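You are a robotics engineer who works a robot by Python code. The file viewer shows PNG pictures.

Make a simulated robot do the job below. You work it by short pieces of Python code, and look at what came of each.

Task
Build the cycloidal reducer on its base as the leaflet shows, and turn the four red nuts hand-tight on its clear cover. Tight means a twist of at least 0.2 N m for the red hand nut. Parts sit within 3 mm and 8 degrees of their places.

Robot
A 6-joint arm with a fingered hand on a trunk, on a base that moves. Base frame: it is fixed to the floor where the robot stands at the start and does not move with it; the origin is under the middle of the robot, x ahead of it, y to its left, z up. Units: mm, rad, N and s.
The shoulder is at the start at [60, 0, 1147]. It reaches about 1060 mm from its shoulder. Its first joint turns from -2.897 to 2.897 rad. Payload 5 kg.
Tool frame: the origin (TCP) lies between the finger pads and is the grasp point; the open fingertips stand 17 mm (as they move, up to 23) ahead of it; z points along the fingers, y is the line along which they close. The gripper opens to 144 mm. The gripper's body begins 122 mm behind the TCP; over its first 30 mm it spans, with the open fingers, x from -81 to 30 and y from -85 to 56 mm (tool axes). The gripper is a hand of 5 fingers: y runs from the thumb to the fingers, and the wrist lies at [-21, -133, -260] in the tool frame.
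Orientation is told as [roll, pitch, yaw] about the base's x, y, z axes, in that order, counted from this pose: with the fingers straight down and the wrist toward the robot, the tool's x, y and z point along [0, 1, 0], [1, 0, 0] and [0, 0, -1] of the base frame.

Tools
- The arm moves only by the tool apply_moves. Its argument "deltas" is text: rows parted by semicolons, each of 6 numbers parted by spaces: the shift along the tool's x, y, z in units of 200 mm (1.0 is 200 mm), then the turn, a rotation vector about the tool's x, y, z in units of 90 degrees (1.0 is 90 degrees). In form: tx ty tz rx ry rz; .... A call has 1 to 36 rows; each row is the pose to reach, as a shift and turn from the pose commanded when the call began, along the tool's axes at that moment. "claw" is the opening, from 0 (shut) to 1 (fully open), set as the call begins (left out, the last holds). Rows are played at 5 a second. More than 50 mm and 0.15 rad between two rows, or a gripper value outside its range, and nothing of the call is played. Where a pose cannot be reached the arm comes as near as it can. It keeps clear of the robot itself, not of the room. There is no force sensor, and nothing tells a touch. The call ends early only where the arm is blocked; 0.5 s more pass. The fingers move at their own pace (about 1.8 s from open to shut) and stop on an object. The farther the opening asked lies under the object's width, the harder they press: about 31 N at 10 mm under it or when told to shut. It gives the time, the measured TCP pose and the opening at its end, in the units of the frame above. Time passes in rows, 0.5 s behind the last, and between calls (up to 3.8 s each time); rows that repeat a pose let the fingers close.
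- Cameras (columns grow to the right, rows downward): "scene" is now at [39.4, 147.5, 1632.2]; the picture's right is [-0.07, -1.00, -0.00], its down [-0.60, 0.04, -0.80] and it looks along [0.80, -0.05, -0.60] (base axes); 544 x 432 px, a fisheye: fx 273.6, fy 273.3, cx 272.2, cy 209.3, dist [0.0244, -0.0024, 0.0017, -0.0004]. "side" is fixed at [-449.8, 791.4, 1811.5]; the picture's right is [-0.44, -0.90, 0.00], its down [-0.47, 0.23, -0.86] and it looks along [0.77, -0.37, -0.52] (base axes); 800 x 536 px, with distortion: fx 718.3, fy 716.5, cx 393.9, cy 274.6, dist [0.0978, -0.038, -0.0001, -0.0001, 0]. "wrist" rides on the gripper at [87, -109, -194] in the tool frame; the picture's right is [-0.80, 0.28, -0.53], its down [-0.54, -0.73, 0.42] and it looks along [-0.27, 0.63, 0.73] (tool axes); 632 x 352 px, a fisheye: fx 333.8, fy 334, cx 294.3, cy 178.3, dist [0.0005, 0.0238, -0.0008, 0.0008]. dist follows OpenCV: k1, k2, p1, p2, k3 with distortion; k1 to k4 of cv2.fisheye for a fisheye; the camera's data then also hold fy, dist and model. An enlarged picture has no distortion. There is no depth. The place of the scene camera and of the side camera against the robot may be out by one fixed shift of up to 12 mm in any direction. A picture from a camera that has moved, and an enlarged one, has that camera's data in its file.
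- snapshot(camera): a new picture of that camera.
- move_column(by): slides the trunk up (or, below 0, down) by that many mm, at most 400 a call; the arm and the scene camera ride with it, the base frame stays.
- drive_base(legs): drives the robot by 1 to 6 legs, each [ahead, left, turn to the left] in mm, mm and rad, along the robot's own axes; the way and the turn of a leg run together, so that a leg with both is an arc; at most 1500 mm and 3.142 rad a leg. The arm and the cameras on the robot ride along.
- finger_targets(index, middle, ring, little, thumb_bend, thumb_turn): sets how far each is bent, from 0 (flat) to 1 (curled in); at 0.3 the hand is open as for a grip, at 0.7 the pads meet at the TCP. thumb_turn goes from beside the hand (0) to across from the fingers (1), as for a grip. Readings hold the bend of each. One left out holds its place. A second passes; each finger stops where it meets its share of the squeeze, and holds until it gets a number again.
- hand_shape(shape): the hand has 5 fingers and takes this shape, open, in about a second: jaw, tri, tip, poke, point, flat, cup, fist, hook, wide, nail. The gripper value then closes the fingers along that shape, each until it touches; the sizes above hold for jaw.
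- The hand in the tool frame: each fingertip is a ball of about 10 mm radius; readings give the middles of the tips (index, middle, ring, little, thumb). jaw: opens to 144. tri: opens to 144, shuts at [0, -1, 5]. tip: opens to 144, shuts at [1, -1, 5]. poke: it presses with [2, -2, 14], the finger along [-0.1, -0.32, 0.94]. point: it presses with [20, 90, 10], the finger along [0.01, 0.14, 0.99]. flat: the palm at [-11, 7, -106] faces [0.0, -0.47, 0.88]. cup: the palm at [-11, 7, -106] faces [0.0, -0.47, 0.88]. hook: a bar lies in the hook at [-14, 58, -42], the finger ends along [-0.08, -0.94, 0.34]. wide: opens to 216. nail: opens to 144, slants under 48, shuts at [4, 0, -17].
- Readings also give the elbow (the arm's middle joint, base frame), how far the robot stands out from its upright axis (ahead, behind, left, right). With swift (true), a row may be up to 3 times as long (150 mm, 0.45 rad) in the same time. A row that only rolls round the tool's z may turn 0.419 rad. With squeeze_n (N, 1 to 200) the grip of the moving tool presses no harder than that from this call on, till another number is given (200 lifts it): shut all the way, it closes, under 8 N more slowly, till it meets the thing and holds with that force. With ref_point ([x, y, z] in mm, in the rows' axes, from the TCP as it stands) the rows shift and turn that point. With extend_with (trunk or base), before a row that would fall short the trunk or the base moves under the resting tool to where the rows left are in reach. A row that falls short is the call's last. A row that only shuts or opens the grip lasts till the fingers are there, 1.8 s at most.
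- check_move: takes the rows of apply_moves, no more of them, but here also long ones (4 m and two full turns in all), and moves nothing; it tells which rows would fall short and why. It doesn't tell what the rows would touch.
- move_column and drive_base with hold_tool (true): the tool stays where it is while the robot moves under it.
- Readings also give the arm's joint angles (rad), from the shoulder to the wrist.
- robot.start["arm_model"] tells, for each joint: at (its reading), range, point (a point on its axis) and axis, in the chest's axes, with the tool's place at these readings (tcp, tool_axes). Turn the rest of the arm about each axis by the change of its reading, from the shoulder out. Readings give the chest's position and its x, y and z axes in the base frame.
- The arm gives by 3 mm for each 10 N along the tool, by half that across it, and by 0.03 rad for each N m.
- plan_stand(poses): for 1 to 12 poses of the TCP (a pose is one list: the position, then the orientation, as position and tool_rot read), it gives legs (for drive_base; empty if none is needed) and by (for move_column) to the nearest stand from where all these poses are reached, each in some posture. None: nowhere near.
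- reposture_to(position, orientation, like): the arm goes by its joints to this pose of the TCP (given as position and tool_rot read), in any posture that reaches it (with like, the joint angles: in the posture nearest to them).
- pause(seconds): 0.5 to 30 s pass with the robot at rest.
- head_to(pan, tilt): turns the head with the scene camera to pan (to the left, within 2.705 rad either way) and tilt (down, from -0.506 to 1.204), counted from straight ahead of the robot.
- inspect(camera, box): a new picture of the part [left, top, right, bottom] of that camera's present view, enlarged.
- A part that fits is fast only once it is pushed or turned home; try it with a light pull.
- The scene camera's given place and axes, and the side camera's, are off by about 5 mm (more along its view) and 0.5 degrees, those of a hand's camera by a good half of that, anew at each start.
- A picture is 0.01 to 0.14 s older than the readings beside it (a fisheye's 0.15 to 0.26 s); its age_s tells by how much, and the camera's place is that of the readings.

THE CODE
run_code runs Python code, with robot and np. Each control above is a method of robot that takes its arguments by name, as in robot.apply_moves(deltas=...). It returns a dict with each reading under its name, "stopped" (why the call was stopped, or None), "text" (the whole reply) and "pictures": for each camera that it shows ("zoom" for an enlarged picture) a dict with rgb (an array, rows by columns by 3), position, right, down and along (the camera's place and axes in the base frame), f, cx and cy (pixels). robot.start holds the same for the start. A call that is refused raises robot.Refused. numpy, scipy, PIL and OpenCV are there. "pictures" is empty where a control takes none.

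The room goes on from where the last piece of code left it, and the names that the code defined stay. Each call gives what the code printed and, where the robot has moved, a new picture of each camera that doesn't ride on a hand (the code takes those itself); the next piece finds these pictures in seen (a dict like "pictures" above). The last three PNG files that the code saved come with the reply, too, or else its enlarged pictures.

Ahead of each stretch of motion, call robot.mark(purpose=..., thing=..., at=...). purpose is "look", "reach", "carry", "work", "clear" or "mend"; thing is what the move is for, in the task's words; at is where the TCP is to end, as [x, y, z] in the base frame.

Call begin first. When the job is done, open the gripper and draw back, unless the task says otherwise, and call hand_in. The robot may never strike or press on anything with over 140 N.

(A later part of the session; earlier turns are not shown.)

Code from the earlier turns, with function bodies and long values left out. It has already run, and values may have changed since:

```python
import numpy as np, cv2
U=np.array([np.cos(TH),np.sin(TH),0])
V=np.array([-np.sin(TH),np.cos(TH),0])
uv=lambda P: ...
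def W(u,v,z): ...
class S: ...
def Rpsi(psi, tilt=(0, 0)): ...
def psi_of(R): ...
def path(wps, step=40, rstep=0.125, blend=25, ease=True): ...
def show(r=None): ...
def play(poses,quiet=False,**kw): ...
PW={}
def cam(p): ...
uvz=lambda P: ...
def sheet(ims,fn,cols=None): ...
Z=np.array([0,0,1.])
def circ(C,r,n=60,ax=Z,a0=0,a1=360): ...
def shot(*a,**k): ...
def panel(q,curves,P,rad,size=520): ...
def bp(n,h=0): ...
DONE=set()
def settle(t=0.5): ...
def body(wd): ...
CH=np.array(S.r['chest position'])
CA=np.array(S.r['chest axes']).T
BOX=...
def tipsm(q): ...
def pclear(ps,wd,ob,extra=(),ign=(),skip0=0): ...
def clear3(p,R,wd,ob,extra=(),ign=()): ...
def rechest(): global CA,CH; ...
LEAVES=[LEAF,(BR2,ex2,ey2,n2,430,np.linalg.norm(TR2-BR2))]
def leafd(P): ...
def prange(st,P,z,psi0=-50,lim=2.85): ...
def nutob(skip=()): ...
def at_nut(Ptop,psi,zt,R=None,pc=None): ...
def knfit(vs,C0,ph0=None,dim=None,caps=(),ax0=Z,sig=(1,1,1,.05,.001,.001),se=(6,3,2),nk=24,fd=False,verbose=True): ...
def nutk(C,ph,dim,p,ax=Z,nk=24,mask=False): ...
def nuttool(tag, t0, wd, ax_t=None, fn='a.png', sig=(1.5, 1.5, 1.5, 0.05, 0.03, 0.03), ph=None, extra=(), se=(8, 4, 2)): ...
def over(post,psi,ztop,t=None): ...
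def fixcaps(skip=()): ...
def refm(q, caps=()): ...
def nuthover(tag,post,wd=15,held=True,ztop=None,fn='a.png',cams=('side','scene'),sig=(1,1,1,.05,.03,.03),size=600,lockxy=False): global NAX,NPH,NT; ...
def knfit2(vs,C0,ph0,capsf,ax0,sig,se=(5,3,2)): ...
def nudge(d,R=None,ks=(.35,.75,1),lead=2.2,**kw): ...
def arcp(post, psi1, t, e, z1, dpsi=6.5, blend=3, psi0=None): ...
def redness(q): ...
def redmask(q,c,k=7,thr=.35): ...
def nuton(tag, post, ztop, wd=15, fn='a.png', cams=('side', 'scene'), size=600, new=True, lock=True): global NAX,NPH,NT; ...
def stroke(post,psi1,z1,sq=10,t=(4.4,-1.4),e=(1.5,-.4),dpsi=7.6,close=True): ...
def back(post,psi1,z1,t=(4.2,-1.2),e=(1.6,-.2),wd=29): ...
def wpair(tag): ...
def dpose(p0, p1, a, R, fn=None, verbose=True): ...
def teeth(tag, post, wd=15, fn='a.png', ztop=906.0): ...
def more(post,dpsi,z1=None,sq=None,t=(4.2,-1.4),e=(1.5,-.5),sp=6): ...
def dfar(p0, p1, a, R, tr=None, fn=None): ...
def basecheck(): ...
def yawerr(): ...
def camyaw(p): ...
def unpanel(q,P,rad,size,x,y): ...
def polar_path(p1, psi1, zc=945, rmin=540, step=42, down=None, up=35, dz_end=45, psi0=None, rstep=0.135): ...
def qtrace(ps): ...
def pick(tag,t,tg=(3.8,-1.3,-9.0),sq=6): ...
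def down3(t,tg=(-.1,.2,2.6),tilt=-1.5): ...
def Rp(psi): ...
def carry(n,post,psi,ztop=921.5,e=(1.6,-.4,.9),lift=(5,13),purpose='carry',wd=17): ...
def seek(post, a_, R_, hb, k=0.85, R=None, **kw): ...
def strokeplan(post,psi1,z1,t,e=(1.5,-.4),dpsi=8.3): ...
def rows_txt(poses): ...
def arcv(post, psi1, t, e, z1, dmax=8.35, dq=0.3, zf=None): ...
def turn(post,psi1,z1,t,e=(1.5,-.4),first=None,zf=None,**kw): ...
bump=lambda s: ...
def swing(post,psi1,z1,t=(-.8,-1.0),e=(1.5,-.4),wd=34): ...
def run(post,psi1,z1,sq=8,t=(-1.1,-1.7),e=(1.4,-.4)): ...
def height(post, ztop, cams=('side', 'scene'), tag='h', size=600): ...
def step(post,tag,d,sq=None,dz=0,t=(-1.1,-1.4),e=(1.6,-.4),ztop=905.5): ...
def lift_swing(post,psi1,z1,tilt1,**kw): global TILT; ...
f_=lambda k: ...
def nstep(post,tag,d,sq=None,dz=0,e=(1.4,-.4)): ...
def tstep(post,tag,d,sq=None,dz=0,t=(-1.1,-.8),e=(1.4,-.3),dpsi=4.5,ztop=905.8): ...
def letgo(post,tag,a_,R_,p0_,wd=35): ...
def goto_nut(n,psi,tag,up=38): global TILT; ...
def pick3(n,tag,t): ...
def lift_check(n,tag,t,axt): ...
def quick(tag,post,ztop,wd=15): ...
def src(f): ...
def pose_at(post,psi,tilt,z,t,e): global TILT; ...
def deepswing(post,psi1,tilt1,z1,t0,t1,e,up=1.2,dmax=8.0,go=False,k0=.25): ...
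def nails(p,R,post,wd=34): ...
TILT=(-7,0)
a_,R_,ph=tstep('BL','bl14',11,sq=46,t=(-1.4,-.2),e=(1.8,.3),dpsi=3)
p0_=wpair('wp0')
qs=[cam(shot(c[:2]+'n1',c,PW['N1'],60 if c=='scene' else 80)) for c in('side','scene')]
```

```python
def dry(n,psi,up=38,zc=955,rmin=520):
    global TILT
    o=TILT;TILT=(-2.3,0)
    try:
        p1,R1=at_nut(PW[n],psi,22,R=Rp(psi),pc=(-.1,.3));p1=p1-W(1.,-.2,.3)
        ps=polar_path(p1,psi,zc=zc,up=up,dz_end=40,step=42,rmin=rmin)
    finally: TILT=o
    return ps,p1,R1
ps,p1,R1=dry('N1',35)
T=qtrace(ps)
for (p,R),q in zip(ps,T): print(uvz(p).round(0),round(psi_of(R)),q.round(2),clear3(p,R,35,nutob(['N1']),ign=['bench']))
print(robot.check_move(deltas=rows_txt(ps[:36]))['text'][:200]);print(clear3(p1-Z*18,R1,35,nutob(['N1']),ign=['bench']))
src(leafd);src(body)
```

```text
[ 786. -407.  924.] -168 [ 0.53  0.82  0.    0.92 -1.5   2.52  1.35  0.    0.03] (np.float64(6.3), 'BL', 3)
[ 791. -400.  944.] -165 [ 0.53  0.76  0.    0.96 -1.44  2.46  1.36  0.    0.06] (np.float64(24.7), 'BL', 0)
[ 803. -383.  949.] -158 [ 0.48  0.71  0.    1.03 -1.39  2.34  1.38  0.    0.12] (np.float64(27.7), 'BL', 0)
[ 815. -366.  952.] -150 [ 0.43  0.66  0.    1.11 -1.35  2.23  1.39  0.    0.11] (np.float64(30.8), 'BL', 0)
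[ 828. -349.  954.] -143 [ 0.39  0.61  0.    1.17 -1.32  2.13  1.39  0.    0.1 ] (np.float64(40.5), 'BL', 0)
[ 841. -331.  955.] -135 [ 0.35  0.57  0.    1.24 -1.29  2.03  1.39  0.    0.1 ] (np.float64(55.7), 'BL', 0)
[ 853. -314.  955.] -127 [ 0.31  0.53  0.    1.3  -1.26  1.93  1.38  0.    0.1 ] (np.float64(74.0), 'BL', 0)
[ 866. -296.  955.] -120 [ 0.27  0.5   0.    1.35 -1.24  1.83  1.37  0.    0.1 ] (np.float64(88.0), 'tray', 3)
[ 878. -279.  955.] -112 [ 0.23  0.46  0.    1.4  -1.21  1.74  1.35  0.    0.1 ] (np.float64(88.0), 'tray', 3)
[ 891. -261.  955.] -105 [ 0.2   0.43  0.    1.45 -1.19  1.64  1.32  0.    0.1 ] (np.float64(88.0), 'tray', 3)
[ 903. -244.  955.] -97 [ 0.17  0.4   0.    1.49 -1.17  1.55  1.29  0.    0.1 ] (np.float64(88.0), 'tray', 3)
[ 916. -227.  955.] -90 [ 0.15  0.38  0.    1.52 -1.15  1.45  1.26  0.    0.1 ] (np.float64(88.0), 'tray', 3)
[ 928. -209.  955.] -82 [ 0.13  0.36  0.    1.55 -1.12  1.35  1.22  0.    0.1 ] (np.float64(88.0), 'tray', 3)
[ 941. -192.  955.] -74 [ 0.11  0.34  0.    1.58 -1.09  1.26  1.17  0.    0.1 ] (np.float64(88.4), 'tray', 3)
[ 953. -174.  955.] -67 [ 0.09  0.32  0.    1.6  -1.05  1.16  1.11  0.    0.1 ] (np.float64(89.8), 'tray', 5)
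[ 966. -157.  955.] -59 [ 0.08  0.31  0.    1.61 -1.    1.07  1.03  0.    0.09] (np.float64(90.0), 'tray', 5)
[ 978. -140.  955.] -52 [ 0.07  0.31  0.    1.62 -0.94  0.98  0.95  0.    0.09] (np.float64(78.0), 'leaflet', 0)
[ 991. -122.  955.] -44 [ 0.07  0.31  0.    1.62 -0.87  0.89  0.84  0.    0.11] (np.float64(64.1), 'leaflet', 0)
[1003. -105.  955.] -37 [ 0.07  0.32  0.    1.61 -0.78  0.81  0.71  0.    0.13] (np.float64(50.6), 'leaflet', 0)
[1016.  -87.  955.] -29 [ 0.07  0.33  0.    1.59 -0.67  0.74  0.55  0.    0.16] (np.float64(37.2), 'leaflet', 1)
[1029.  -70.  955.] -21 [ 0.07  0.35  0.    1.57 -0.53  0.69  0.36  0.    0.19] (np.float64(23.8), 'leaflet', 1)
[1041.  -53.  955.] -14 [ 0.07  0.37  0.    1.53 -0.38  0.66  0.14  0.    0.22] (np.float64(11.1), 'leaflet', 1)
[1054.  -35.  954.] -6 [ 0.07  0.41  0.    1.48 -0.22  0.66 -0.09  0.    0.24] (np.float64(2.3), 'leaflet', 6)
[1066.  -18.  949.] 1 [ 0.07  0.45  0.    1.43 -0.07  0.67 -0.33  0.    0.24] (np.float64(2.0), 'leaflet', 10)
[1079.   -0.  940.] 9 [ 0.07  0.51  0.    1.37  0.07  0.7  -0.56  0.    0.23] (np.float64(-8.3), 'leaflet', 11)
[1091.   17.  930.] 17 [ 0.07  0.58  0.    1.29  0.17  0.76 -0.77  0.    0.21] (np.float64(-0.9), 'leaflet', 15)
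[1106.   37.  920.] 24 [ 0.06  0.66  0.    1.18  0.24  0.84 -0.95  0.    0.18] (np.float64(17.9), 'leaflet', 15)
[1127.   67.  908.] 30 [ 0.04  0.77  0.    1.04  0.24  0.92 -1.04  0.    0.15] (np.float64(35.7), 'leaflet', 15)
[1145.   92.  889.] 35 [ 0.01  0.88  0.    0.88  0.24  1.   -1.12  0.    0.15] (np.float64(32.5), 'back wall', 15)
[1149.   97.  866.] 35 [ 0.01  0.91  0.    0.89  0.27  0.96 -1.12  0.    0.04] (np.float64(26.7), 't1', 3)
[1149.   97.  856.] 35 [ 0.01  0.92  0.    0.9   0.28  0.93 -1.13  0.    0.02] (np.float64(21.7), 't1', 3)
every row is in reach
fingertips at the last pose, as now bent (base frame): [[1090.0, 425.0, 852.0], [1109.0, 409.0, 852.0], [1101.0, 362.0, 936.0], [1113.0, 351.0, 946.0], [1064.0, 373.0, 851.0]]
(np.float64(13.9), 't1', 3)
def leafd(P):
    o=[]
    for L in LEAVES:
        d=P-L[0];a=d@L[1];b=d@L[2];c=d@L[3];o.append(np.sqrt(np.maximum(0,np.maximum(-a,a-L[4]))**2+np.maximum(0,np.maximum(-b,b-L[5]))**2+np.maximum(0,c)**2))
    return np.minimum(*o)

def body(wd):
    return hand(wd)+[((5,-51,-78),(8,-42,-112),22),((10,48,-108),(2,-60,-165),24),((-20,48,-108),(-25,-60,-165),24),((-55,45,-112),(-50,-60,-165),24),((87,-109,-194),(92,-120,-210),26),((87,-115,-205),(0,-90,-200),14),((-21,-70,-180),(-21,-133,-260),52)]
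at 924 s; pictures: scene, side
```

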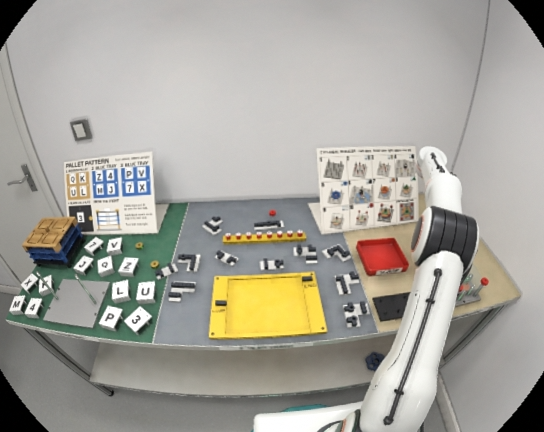

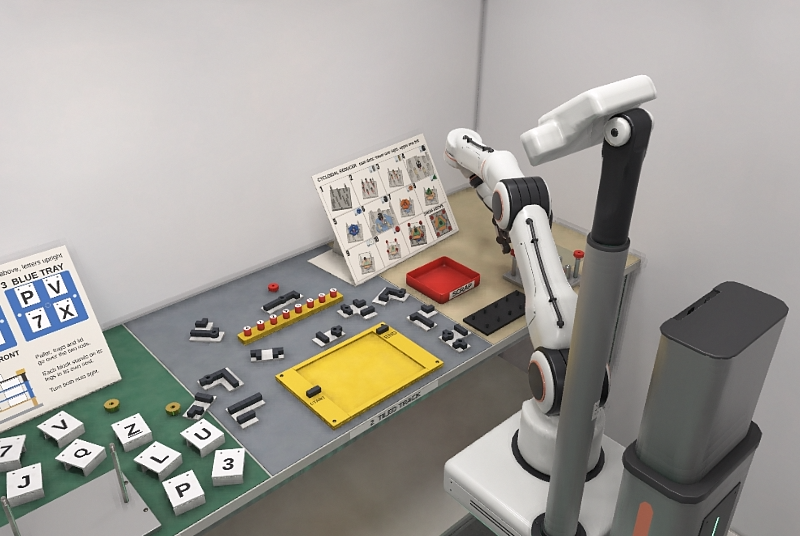

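```python
for L in LEAVES: print(uvz(L[0]).round(0),uvz(L[1]).round(2),uvz(L[2]).round(2),uvz(L[3]).round(2),L[4:])
def clears(p,R,wd,extra=()):
    o={}
    for i,(a,b,r) in enumerate(body(wd)+list(extra)):
        P=(np.array(a)+np.linspace(0,1,12)[:,None]*(np.array(b,float)-a))@R.T+p
        for n,d in (('leaf',leafd(P).min()-r),('back',(1266-P@U).min()-r),('wall',(P@V+752).min()-r)):
            if d<o.get(n,(1e9,))[0]: o[n]=(round(float(d)),i)
    return o
for psi in (-30,-15,0,15,25,35,45):
    R=Rpsi(psi,(-2.3,0));p=PW['N1']+Z*3
    print(psi,clears(p,R,35),clear3(p,R,35,nutob(['N1']),ign=['bench']))
def bez(P,n=60):
    from math import comb
    P=np.array(P,float);m=len(P)-1;t=np.linspace(0,1,n)[:,None]
    return sum(comb(m,k)*t**k*(1-t)**(m-k)*P[k] for k in range(m+1))
def curve(ctrl,psi0,psi1,p1,R1,up,down,zc,step=42,rstep=.135,tilt=None,pw=1.):
    # lift, a smooth curve in plan through the control points, then down
    p0=S.cp;B=bez([uv(p0)]+[np.array(c,float) for c in ctrl]+[uv(p1)],40);s=np.r_[0,np.cumsum(np.linalg.norm(np.diff(B,axis=0),axis=1))];L=s[-1];w=[(p0+Z*up,S.cR)]
    for b,si in zip(B[1:-1],s[1:-1]):
        z=zc+(p0[2]+up-zc)*np.exp(-si/45)+(p1[2]+down-zc)*np.exp(-((L-si)/90)**1.5)
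        w.append((W(b[0],b[1],z),Rp(psi0+(psi1-psi0)*(si/L)**pw)))
    w+=[(p1+Z*down,R1),(p1,R1)]
    return path(w,step=step,rstep=rstep)
TILT=(-2.3,0);psi=25
p1,R1=at_nut(PW['N1'],psi,22,R=Rp(psi),pc=(-.1,.3));p1=p1-W(1.,-.2,.3)
ps=curve([(880,-150),(940,110)],S.psi,psi,p1,R1,40,35,955)
T=qtrace(ps)
for (p,R),q in zip(ps,T): print(uvz(p).round(0),round(psi_of(R)),q.round(2),clear3(p,R,35,nutob(['N1']),ign=['bench']),clears(p,R,35)['leaf'])
print(robot.check_move(deltas=rows_txt(ps[:36]))['text'][:100])
```

```text
[1064. -487.  826.] [-0.09  1.   -0.  ] [0.49 0.05 0.87] [-0.86 -0.08  0.5 ] (430, np.float64(299.240124398889))
[1062.  529.  824.] [-0.01  1.    0.  ] [ 0.5  -0.    0.87] [-0.87 -0.01  0.5 ] (430, np.float64(299.3552685439574))
-30 {'leaf': (51, 15), 'back': (49, 13), 'wall': (757, 15)} (np.float64(15.2), 't1', 3)
-15 {'leaf': (54, 15), 'back': (47, 13), 'wall': (762, 15)} (np.float64(11.5), 't1', 3)
0 {'leaf': (61, 15), 'back': (48, 14), 'wall': (770, 15)} (np.float64(10.0), 't1', 3)
15 {'leaf': (60, 15), 'back': (38, 15), 'wall': (740, 18)} (np.float64(10.8), 't1', 3)
25 {'leaf': (50, 15), 'back': (31, 15), 'wall': (718, 18)} (np.float64(12.7), 't1', 3)
35 {'leaf': (37, 18), 'back': (27, 15), 'wall': (698, 18)} (np.float64(15.5), 't1', 3)
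45 {'leaf': (24, 18), 'back': (24, 15), 'wall': (681, 18)} (np.float64(19.3), 't1', 3)
[ 786. -407.  924.] -168 [ 0.53  0.85  0.    0.88 -1.59  2.6   1.28  0.    0.07] (np.float64(5.6), 'BL', 3) (213, 18)
[ 789. -400.  946.] -166 [ 0.52  0.8   0.    0.9  -1.58  2.59  1.26  0.    0.05] (np.float64(26.3), 'BL', 3) (229, 18)
[ 796. -379.  951.] -160 [ 0.48  0.69  0.    1.06 -1.39  2.36  1.4   0.    0.23] (np.float64(29.7), 'BL', 0) (233, 16)
[ 805. -354.  953.] -152 [ 0.43  0.62  0.    1.16 -1.34  2.24  1.43  0.    0.12] (np.float64(34.1), 'BL', 0) (219, 16)
[ 814. -329.  954.] -144 [ 0.37  0.56  0.    1.26 -1.3   2.13  1.45  0.    0.11] (np.float64(47.3), 'BL', 0) (207, 16)
[ 822. -304.  954.] -137 [ 0.32  0.5   0.    1.34 -1.27  2.03  1.45  0.    0.1 ] (np.float64(66.9), 'BL', 0) (198, 16)
[ 831. -279.  955.] -129 [ 0.26  0.45  0.    1.42 -1.24  1.94  1.45  0.    0.09] (np.float64(87.6), 'tray', 3) (191, 16)
[ 840. -254.  955.] -121 [ 0.21  0.4   0.    1.49 -1.23  1.85  1.45  0.    0.09] (np.float64(87.8), 'tray', 3) (186, 16)
[ 849. -230.  955.] -114 [ 0.16  0.36  0.    1.55 -1.21  1.77  1.43  0.    0.08] (np.float64(87.9), 'tray', 3) (183, 16)
[ 858. -205.  955.] -106 [ 0.11  0.33  0.    1.6  -1.2   1.68  1.42  0.    0.08] (np.float64(88.0), 'tray', 3) (182, 16)
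[ 867. -180.  955.] -98 [ 0.07  0.29  0.    1.64 -1.18  1.6   1.39  0.    0.08] (np.float64(89.8), 'tray', 5) (182, 16)
[ 877. -155.  955.] -91 [ 0.02  0.26  0.    1.68 -1.17  1.52  1.37  0.    0.08] (np.float64(89.8), 'tray', 5) (181, 0)
[ 887. -131.  955.] -83 [-0.02  0.24  0.    1.71 -1.15  1.44  1.33  0.    0.08] (np.float64(90.5), 'tray', 5) (167, 0)
[ 898. -107.  955.] -75 [-0.05  0.22  0.    1.74 -1.13  1.36  1.29  0.    0.08] (np.float64(95.8), 'tray', 5) (153, 0)
[909. -83. 955.] -68 [-0.08  0.21  0.    1.75 -1.11  1.27  1.25  0.    0.08] (np.float64(98.5), 'tiles', 3) (138, 0)
[921. -59. 955.] -60 [-0.11  0.2   0.    1.76 -1.08  1.19  1.2   0.    0.09] (np.float64(98.3), 'tiles', 3) (123, 0)
[935. -36. 955.] -52 [-0.13  0.2   0.    1.76 -1.04  1.1   1.13  0.    0.09] (np.float64(96.6), 'caps', 0) (109, 0)
[949. -14. 954.] -45 [-0.14  0.21  0.    1.75 -1.    1.01  1.05  0.    0.09] (np.float64(87.9), 'caps', 0) (97, 1)
[964.   8. 953.] -37 [-0.15  0.23  0.    1.73 -0.94  0.92  0.96  0.    0.1 ] (np.float64(85.6), 'caps', 0) (90, 1)
[982.  28. 952.] -29 [-0.15  0.25  0.    1.7  -0.86  0.84  0.84  0.    0.12] (np.float64(84.0), 'caps', 0) (85, 6)
[1001.   46.  949.] -22 [-0.15  0.29  0.    1.66 -0.75  0.76  0.69  0.    0.15] (np.float64(81.3), 'caps', 5) (83, 6)
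[1021.   62.  944.] -14 [-0.14  0.34  0.    1.6  -0.62  0.69  0.5   0.    0.19] (np.float64(75.0), 'caps', 3) (78, 10)
[1044.   76.  938.] -6 [-0.12  0.4   0.    1.53 -0.45  0.64  0.27  0.    0.23] (np.float64(67.7), 'leaflet', 11) (68, 11)
[1068.   86.  928.] 1 [-0.1   0.48  0.    1.44 -0.26  0.62 -0.01  0.    0.27] (np.float64(58.7), 'caps', 3) (63, 15)
[1094.   93.  915.] 9 [-0.08  0.58  0.    1.33 -0.08  0.64 -0.3   0.    0.29] (np.float64(54.8), 'caps', 3) (68, 15)
[1120.   97.  902.] 17 [-0.05  0.69  0.    1.18  0.07  0.71 -0.58  0.    0.28] (np.float64(46.5), 't1', 3) (69, 15)
[1143.   97.  887.] 24 [-0.03  0.81  0.    1.01  0.17  0.82 -0.83  0.    0.25] (np.float64(37.4), 't1', 3) (58, 15)
[1148.   97.  867.] 25 [-0.02  0.85  0.    1.    0.2   0.8  -0.85  0.    0.04] (np.float64(24.8), 't1', 3) (53, 15)
[1148.   97.  856.] 25 [-0.02  0.86  0.    1.01  0.21  0.78 -0.86  0.    0.02] (np.float64(19.3), 't1', 3) (52, 15)
every row is in reach
fingertips at the last pose, as now bent (base frame): [[1095.0, 424.0, 852.0]
at 924 s; pictures: scene, side
```

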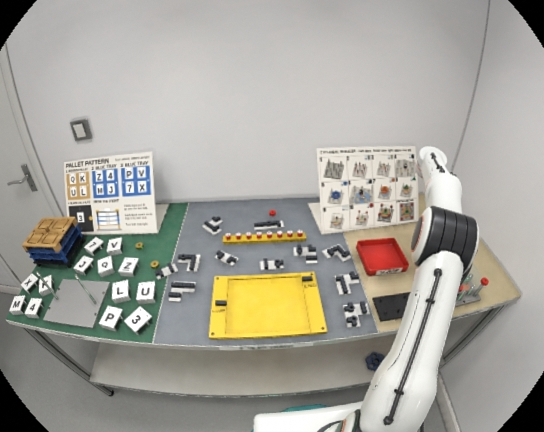

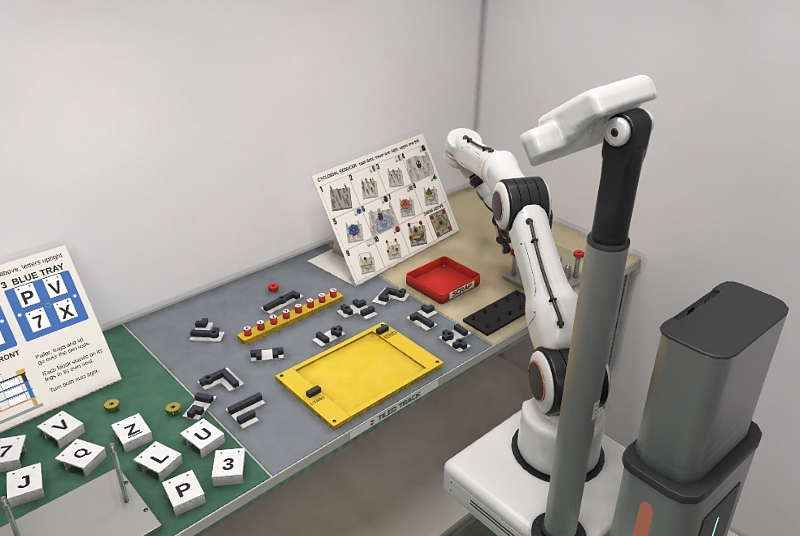

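```python
robot.mark(purpose='reach',thing='red nut',at=[float(x) for x in p1-Z*18])
play(ps);S.psi=psi;settle()
n='N1';tag='n1'
t,axt=nuttool(tag,(-.1,.3,22),35,sig=(2,2,2,.05,.003,.003),fn=None);i0=nuttool.im
qs=[cam(shot(c[:2]+tag,c,PW[n]+Z*8,50 if c=='scene' else 72)) for c in('side','scene')]
sheet([i0.resize((600,600))]+[panel(q,[circ(PW[n],12.6,48)]+[tipsm(q)[k] for k in(0,1,4)],PW[n]+Z*8,46,600) for q in qs],'a.png');print(t,axt);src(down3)
```

```text
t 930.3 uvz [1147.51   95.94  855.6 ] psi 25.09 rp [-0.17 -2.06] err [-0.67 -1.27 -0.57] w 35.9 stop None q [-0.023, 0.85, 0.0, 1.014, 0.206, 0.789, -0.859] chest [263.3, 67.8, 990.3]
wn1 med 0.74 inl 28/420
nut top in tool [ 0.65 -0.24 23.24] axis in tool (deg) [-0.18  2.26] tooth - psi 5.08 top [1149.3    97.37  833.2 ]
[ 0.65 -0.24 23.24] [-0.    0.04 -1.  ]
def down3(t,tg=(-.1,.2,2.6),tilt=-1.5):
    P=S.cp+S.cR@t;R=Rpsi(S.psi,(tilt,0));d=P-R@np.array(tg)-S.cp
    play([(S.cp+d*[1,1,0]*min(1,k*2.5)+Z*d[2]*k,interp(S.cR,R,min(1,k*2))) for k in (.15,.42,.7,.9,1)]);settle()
at 931 s; pictures: scene, side, a.png
```

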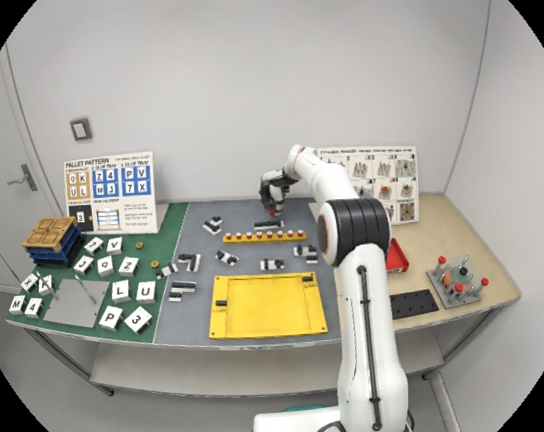

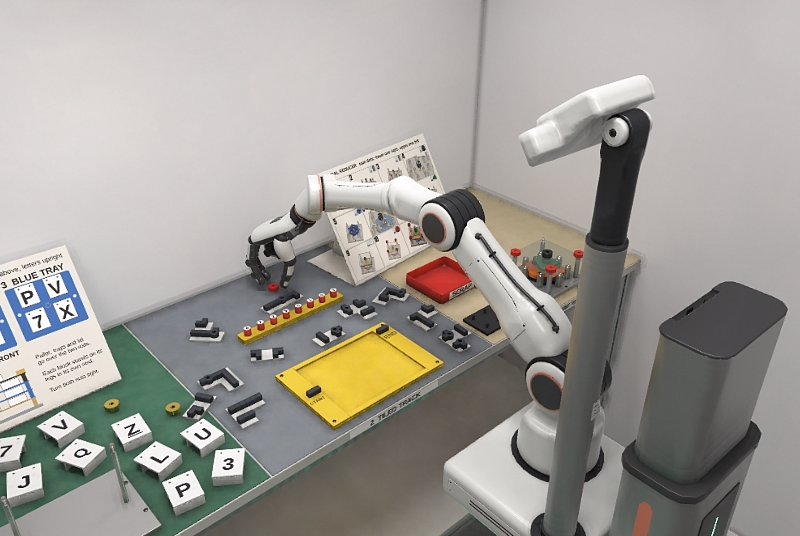

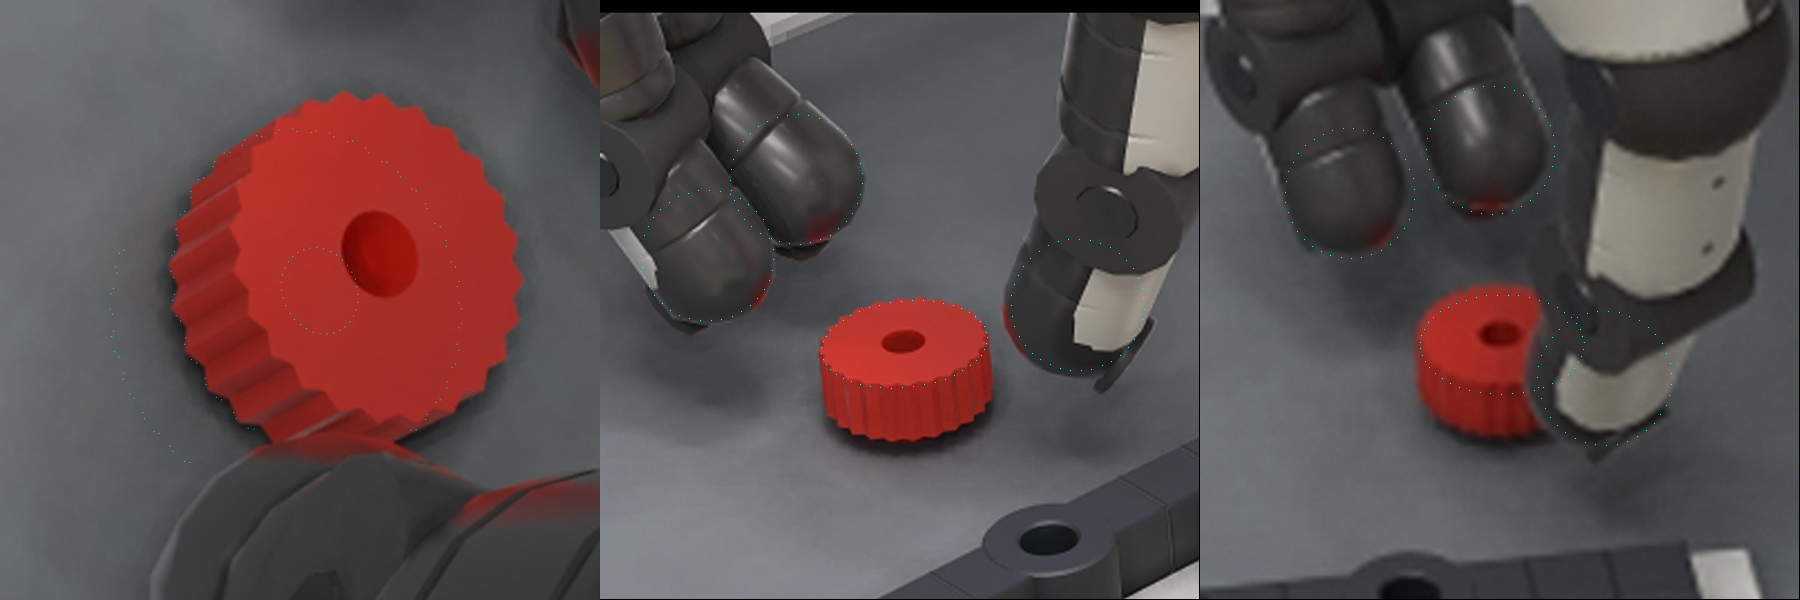

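```python
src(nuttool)
best=None
for t0 in [(-3,2,22),(-4,4,22),(-3,3,20),(-5,0,22),(-2,5,22)]:
    t,axt=nuttool('n1',t0,35,sig=(3,3,3,.05,.003,.003),fn=None)
nuttool.im.save('a.png')
```

```text
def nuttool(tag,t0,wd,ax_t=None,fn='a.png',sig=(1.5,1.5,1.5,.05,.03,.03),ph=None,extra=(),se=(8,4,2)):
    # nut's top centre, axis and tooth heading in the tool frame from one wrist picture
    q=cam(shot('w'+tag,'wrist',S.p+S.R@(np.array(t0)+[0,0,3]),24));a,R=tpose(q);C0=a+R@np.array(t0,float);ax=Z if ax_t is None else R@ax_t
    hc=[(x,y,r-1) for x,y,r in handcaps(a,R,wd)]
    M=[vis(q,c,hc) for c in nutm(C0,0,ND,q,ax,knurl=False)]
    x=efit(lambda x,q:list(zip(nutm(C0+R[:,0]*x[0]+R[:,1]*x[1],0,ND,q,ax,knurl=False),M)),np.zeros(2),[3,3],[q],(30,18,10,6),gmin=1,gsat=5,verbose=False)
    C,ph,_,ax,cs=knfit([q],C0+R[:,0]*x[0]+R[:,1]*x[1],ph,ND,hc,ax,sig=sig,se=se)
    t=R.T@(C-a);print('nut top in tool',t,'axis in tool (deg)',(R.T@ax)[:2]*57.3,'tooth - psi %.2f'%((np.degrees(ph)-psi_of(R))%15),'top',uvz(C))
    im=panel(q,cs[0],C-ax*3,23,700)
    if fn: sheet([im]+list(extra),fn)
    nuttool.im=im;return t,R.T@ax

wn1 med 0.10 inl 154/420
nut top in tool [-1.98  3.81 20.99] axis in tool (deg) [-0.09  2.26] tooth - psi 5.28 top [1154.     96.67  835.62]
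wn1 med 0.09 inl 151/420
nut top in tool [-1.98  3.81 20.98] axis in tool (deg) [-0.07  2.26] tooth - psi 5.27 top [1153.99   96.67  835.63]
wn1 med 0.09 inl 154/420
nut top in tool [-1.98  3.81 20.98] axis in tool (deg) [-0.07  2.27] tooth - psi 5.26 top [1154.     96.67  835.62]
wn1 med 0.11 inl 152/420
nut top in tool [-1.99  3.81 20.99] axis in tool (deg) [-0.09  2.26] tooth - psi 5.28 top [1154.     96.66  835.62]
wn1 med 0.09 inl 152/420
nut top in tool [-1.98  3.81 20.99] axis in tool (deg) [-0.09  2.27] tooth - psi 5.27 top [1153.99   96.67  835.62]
at 931 s; pictures: a.png
```

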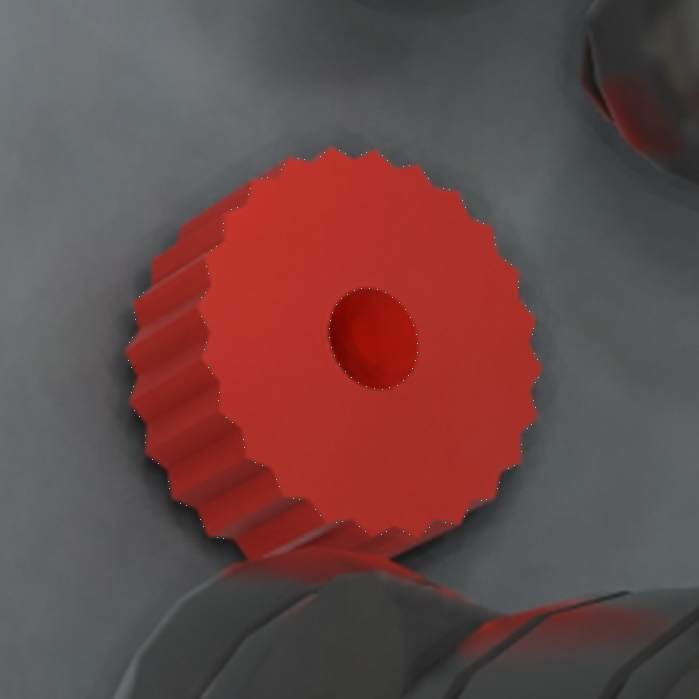

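```python
t=np.array([-2.1,4.1,21.4])
robot.mark(purpose='reach',thing='red nut',at=[float(x) for x in S.cp+S.cR@(t-[-.4,-.3,2.4])])
t,axt,ok=pick3('N1','n1',t);print(ok)
```

```text
t 932.0 uvz [1152.38   97.1   837.2 ] psi 25.09 rp [-0.17 -2.06] err [-1.3  -0.9  -0.16] w 36.0 stop None q [-0.024, 0.887, 0.0, 0.995, 0.216, 0.77, -0.86] chest [263.0, 67.7, 990.4]
wn1b med 0.11 inl 139/420
nut top in tool [-0.76 -0.47  4.06] axis in tool (deg) [0.04 2.01] tooth - psi 5.30 top [1153.49   97.79  835.66]
z err -0.26212353472692485
t 933.8 uvz [1152.05   96.26  838.6 ] psi 25.21 rp [-0.11 -1.78] err [-1.4  -1.8   1.24] w 15.9 stop None q [-0.023, 0.888, 0.0, 0.993, 0.213, 0.773, -0.86] chest [263.0, 67.7, 990.3]
[11.9, 15.9, 5.6] [-0.7, -21.5, 4.6]
wn1c med 0.10 inl 93/420
nut top in tool [-0.56 -0.85  3.97] axis in tool (deg) [-0.89  1.39] tooth - psi 1.44 top [1152.81   97.42  835.41]
[[11.9, 15.9, 5.6], [-11.9, 16.7, 5.5], [-35.6, -9.8, -81.9], [-52.5, -11.0, -90.7], [-0.7, -21.5, 4.6]] 15.9
True
at 934 s; pictures: scene, side, a.png
```

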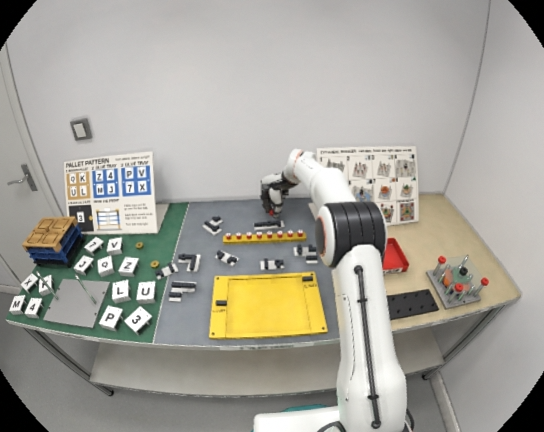

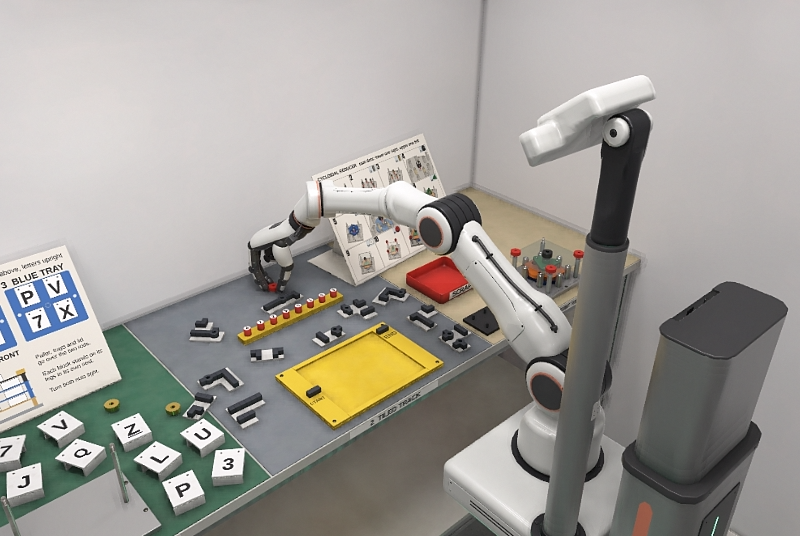

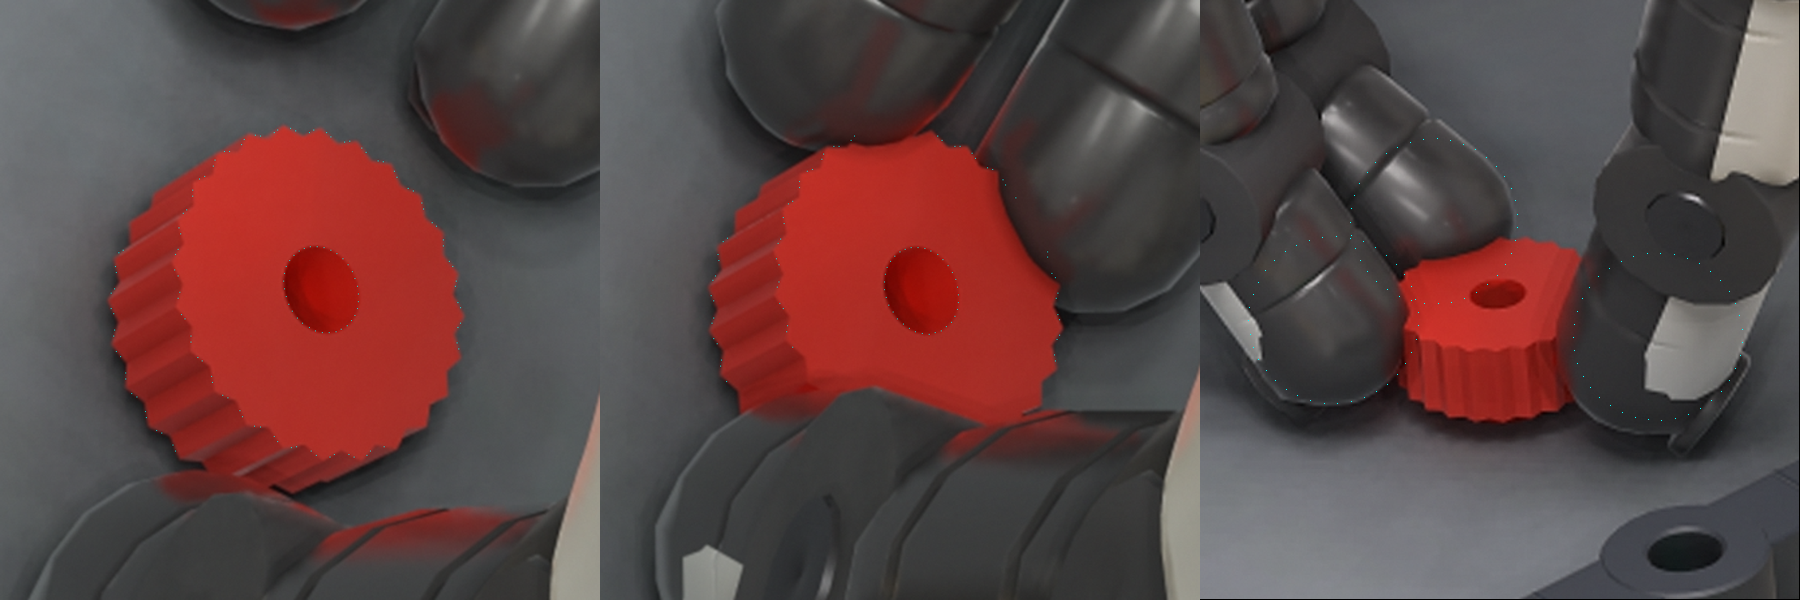

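```python
t1,ax1,ok=lift_check('N1','n1d',t,axt);print(ok)
NT,NAX=t1,ax1;TILT=(-1.8,0)
psi=45;R1=Rp(psi);A=R1@NAX;p1=np.r_[bp('BR')[:2],921.5]-R1@NT+14*A*[1,1,0]-W(1.3,-.3,.6)
ps=curve([(930,90),(800,-200)],S.psi,psi,p1,R1,45,22,955,step=38)
T=qtrace(ps);ex=[(NT+[0,0,2],NT+[0,0,3],13)]
for (p,R),q in zip(ps,T): print(uvz(p).round(0),round(psi_of(R)),q.round(2),clear3(p,R,17,nutob(['N1','BR']),ex,ign=['bench']),clears(p,R,17))
print(robot.check_move(deltas=rows_txt(ps[:36]))['text'][:100])
```

```text
t 934.9 uvz [1153.9    96.59  846.3 ] psi 25.15 rp [-0.11 -1.95] err [ 0.3  -1.   -1.06] w 14.5 stop None q [-0.023, 0.88, 0.0, 0.988, 0.208, 0.785, -0.859] chest [263.4, 67.9, 990.3]
wn1d med 0.10 inl 90/420
nut top in tool [-0.45  0.79  3.82] axis in tool (deg) [0.04 3.21] tooth - psi 0.24 top [1155.44   97.65  842.12]
[[11.9, 15.9, 5.6], [-11.4, 17.0, 6.3], [-34.9, -7.0, -93.4], [-51.4, -7.9, -99.9], [1.4, -20.8, 3.8]] 14.5
True
[1154.   98.  863.] 25 [-0.02  0.87  0.    0.97  0.19  0.81 -0.85  0.    0.02] (np.float64(28.2), 'back wall', 15) {'leaf': (52, 15), 'back': (28, 15), 'wall': (718, 18)}
[1148.   97.  893.] 25 [-0.02  0.83  0.    0.97  0.16  0.86 -0.84  0.    0.05] (np.float64(33.5), 'back wall', 15) {'leaf': (57, 15), 'back': (34, 15), 'wall': (718, 18)}
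[1126.   95.  920.] 26 [-0.02  0.74  0.    1.05  0.16  0.88 -0.86  0.    0.09] (np.float64(55.1), 'back wall', 15) {'leaf': (65, 15), 'back': (55, 15), 'wall': (715, 18)}
[1094.   88.  938.] 27 [-0.01  0.62  0.    1.2   0.19  0.86 -0.9   0.    0.14] (np.float64(72.0), 'leaflet', 15) {'leaf': (72, 15), 'back': (86, 15), 'wall': (706, 18)}
[1060.   76.  947.] 27 [ 0.02  0.51  0.    1.34  0.24  0.84 -0.97  0.    0.14] (np.float64(74.3), 'leaflet', 15) {'leaf': (74, 15), 'back': (119, 15), 'wall': (692, 18)}
[1028.   59.  952.] 28 [ 0.05  0.42  0.    1.47  0.3   0.83 -1.06  0.    0.13] (np.float64(71.7), 'leaflet', 11) {'leaf': (72, 11), 'back': (152, 15), 'wall': (673, 18)}
[997.  37. 953.] 29 [ 0.09  0.34  0.    1.57  0.35  0.84 -1.16  0.    0.11] (np.float64(73.8), 'leaflet', 11) {'leaf': (74, 11), 'back': (182, 15), 'wall': (650, 18)}
[970.  12. 954.] 30 [ 0.15  0.28  0.    1.66  0.39  0.86 -1.26  0.    0.11] (np.float64(83.9), 'caps', 19) {'leaf': (84, 11), 'back': (209, 15), 'wall': (623, 18)}
[944. -15. 955.] 31 [ 0.21  0.23  0.    1.72  0.42  0.9  -1.38  0.    0.11] (np.float64(89.6), 'caps', 5) {'leaf': (101, 11), 'back': (234, 15), 'wall': (594, 18)}
[922. -45. 955.] 32 [ 0.28  0.19  0.    1.77  0.44  0.95 -1.49  0.    0.11] (np.float64(95.1), 'tiles', 19) {'leaf': (118, 10), 'back': (256, 15), 'wall': (562, 18)}
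[902. -76. 955.] 33 [ 0.36  0.17  0.    1.79  0.45  1.01 -1.6   0.    0.11] (np.float64(95.1), 'tiles', 19) {'leaf': (138, 10), 'back': (276, 15), 'wall': (529, 18)}
[ 883. -109.  955.] 34 [ 0.44  0.17  0.    1.8   0.45  1.08 -1.7   0.    0.11] (np.float64(95.2), 'tiles', 19) {'leaf': (156, 10), 'back': (293, 15), 'wall': (495, 18)}
[ 867. -142.  955.] 35 [ 0.51  0.18  0.    1.79  0.43  1.16 -1.8   0.    0.1 ] (np.float64(89.1), 'tray', 19) {'leaf': (172, 10), 'back': (309, 15), 'wall': (459, 18)}
[ 853. -177.  955.] 36 [ 0.59  0.2   0.    1.77  0.41  1.23 -1.89  0.    0.09] (np.float64(84.7), 'tray', 19) {'leaf': (187, 10), 'back': (323, 15), 'wall': (423, 18)}
[ 840. -212.  955.] 37 [ 0.66  0.23  0.    1.72  0.38  1.31 -1.98  0.    0.09] (np.float64(84.7), 'tray', 19) {'leaf': (200, 10), 'back': (336, 15), 'wall': (386, 18)}
[ 829. -248.  955.] 38 [ 0.73  0.27  0.    1.66  0.34  1.38 -2.06  0.    0.08] (np.float64(84.7), 'tray', 19) {'leaf': (213, 10), 'back': (346, 15), 'wall': (349, 18)}
[ 819. -284.  955.] 39 [ 0.79  0.33  0.    1.59  0.3   1.46 -2.14  0.    0.08] (np.float64(84.6), 'tray', 19) {'leaf': (224, 10), 'back': (356, 15), 'wall': (311, 18)}
[ 811. -320.  955.] 40 [ 0.84  0.39  0.    1.5   0.26  1.54 -2.2   0.    0.09] (np.float64(62.9), 'BL', 3) {'leaf': (233, 10), 'back': (364, 15), 'wall': (273, 18)}
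[ 804. -357.  954.] 41 [ 0.89  0.47  0.    1.39  0.21  1.63 -2.27  0.    0.11] (np.float64(37.4), 'BL', 3) {'leaf': (242, 10), 'back': (371, 15), 'wall': (235, 18)}
[ 798. -393.  953.] 42 [ 0.94  0.55  0.    1.27  0.16  1.72 -2.32  0.    0.13] (np.float64(27.1), 'BL', 19) {'leaf': (250, 11), 'back': (377, 15), 'wall': (197, 18)}
[ 793. -430.  952.] 43 [ 0.97  0.65  0.    1.12  0.1   1.82 -2.38  0.    0.15] (np.float64(27.5), 'BL', 19) {'leaf': (256, 11), 'back': (381, 15), 'wall': (158, 18)}
[ 789. -468.  949.] 44 [ 1.01  0.77  0.    0.92  0.03  1.94 -2.43  0.    0.19] (np.float64(37.6), 'cover', 19) {'leaf': (260, 10), 'back': (385, 15), 'wall': (120, 18)}
[ 787. -503.  945.] 45 [ 1.04  0.93  0.    0.67 -0.05  2.1  -2.49  0.    0.25] (np.float64(33.3), 'cover', 19) {'leaf': (263, 11), 'back': (387, 15), 'wall': (83, 18)}
[ 786. -517.  934.] 45 [ 1.05  1.01  0.    0.55 -0.09  2.16 -2.52  0.    0.12] (np.float64(22.1), 'cover', 19) {'leaf': (259, 10), 'back': (388, 15), 'wall': (68, 18)}
[ 786. -517.  925.] 45 [ 1.05  1.    0.    0.59 -0.07  2.12 -2.51  0.    0.03] (np.float64(12.8), 'cover', 19) {'leaf': (255, 10), 'back': (388, 15), 'wall': (68, 18)}
every row is in reach
fingertips at the last pose, as now bent (base frame): [[892.0, -272.0, 919.0]
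at 935 s; pictures: scene, side, b.png
```

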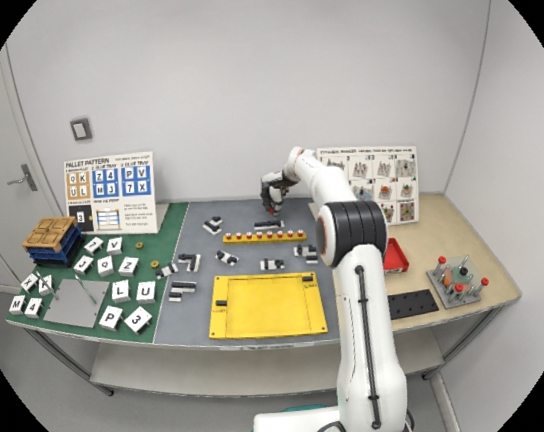

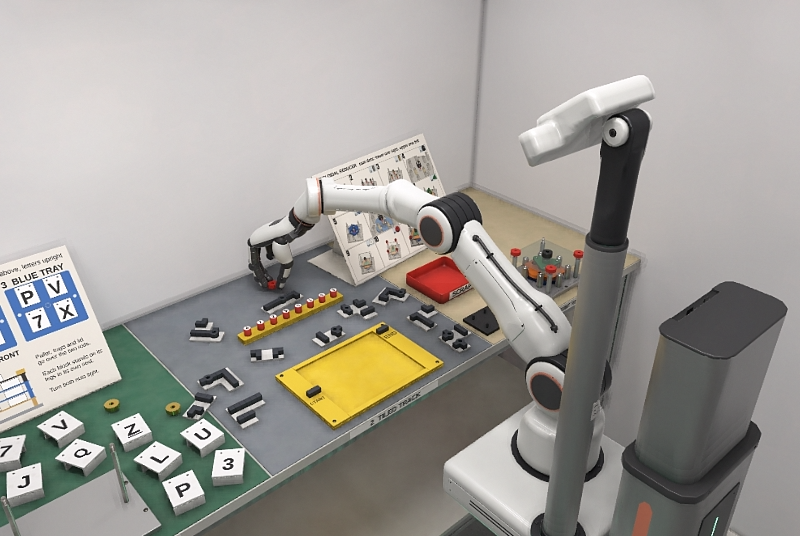

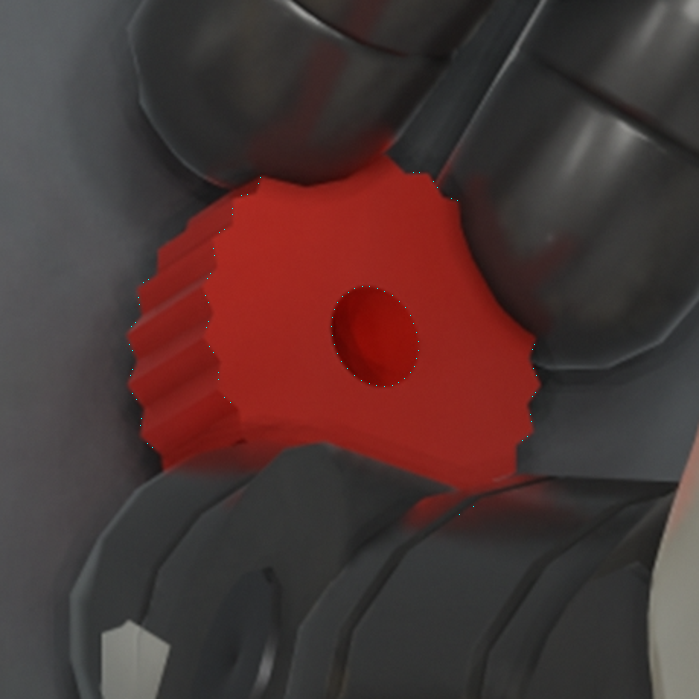

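```python
TILT=(-2.6,0)
psi=45;R1=Rp(psi);A=R1@NAX;p1=np.r_[bp('BR')[:2],921.5]-R1@NT+14*A*[1,1,0]-W(1.3,-.3,.6)
p0=S.cp.copy();ps=[(p0+Z*k,S.cR) for k in (4,)]
ps+=curve([(930,90),(800,-200)],S.psi,psi,p1,R1,45,22,955,step=38)
T=qtrace(ps);t_=robot.check_move(deltas=rows_txt(ps[:36]))['text'].split('\n')[0];c=pclear(ps,17,nutob(['N1','BR']),ex,ign=['bench'],skip0=1);print(len(ps),t_,c,T[:,8].max())
if t_.startswith('every row') and c[0]>5:
    robot.mark(purpose='carry',thing='red nut',at=[float(x) for x in p1-Z*12]);play(ps);S.psi=psi;settle();DONE.add('N1')
    a_,R_,C,A=nuthover('br0','BR',wd=17)
```

```text
26 every row is in reach (np.float64(12.8), 'cover', 19, 25, array([ 786., -517.,  925.])) 0.2559900814614021
t 940.9 uvz [ 785.81 -519.3   924.7 ] psi 45.03 rp [-0.06 -2.64] err [ 0.39 -2.18  0.02] w 14.8 stop None q [1.051, 1.011, 0.0, 0.569, -0.07, 2.143, -2.522] chest [262.8, 65.8, 990.0]
true [ 786.99 -517.56  926.03] true-cmd [ 0.99 -0.47  1.35  2.39 -1.04  1.17] read-cmd [-0.23  0.71  0.72] camread-cmd [ 0.64 -0.7   1.3 ]
wzbr0 med 0.57 inl 54/420; sizbr0 med 0.84 inl 70/420; sczbr0 med 0.55 inl 97/420
top z 922.44 top-stud [ 0.52 -0.81] bottom-stud [ 0.16 -0.5 ] tilt [ 1.5 -1.2] in tool [-1.5   0.78  3.63] tooth 14.32 tooth-psi 14.25 psi true 45.07
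at 941 s; pictures: scene, side, a.png
```

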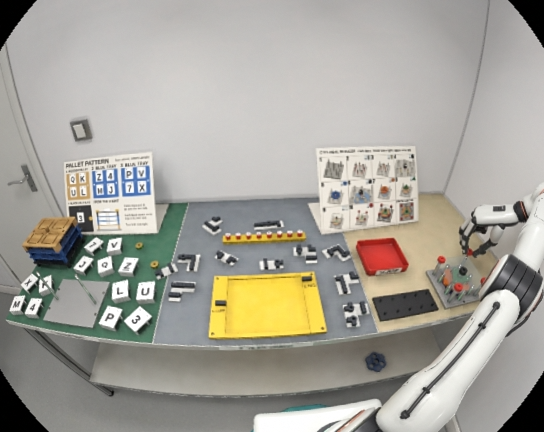

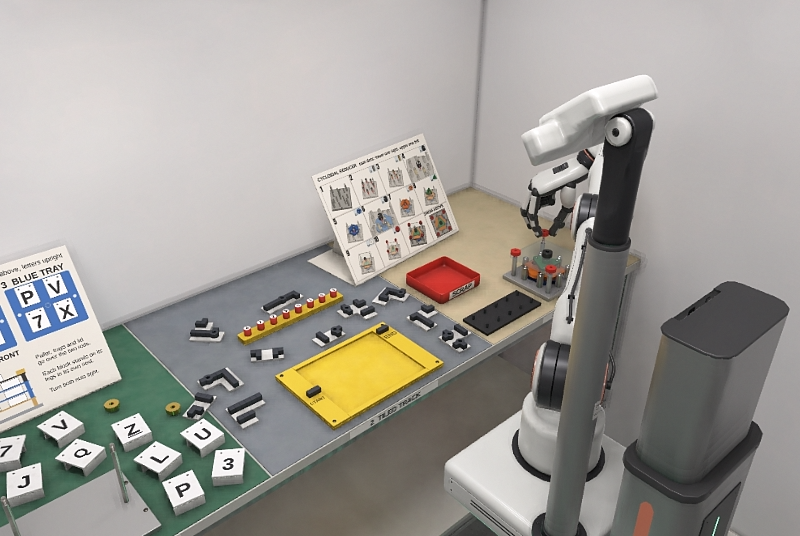

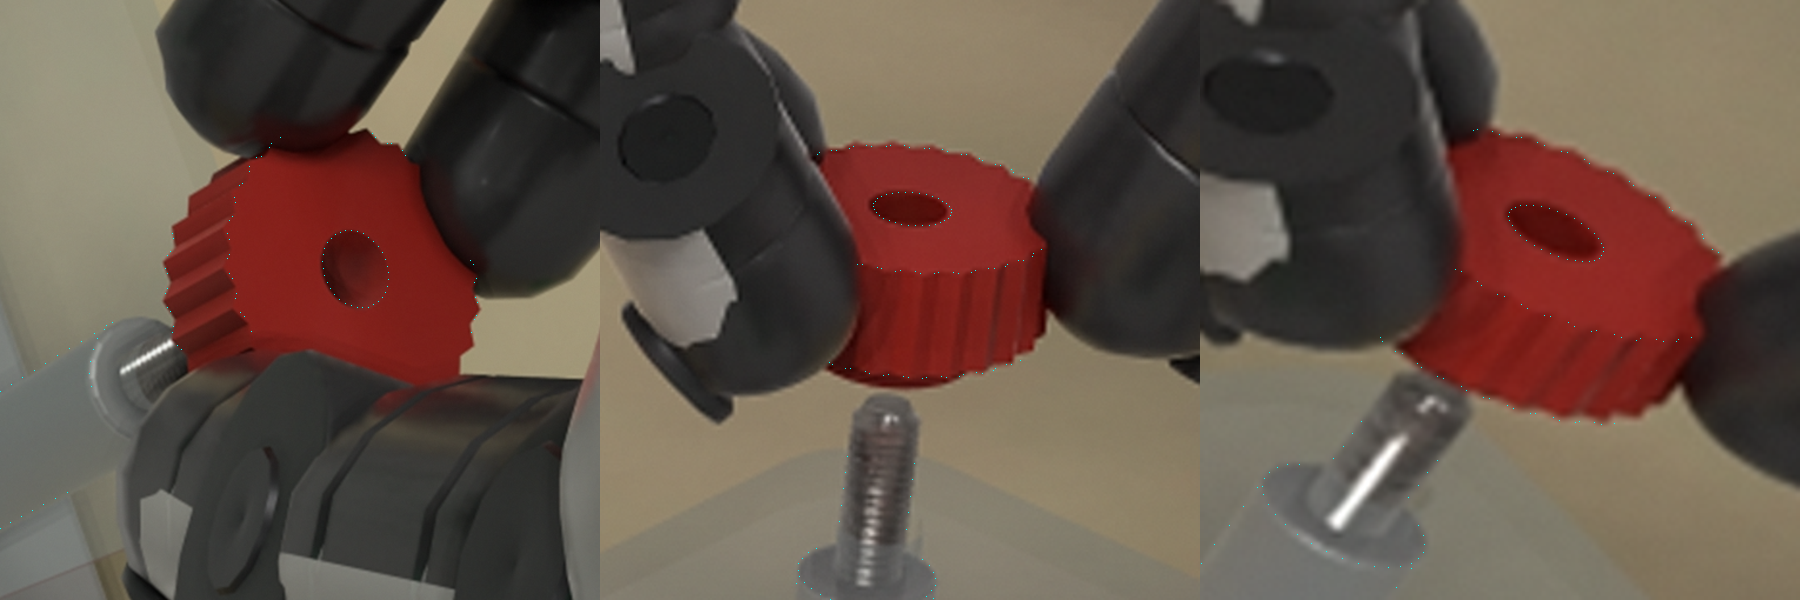

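```python
d=W(-.25,.5,-14.0)
robot.mark(purpose='carry',thing='red nut',at=[float(x) for x in S.cp+d])
nudge(d,ks=(.12,.3,.5,.7,.87,1),lead=10)
a_,R_,C=nuton('br1','BR',909.8,17,'a.png',lock=False);print(uvz(a_),uvz(S.cp))
```

```text
t 942.9 uvz [ 785.25 -516.76  913.1 ] psi 45.03 rp [-0.06 -2.64] err [-0.44 -0.3   2.42] w 14.8 stop None q [1.051, 0.991, 0.0, 0.635, -0.04, 2.086, -2.517] chest [262.7, 65.8, 990.1]
true [ 786.66 -516.5   913.93] true-cmd [ 0.91  0.09  3.24  0.84 -2.36 -0.21] read-cmd [-0.3   0.19  2.22] camread-cmd [ 0.54 -0.34  3.4 ]
wzbr1 med 0.69 inl 61/420; sizbr1 med 0.93 inl 59/420; sczbr1 med 0.34 inl 93/420
top z 909.58 top-stud [ 0.6  -0.17] in tool [-2.09  0.74  4.39] tooth 13.97 tooth-psi 13.98 psi true 44.99 tips [12.6, 14.5, 4.8] [0.1, -20.4, 3.6]
[ 786.66 -516.5   913.93] [ 785.75 -516.59  910.68]
at 943 s; pictures: scene, side, a.png
```

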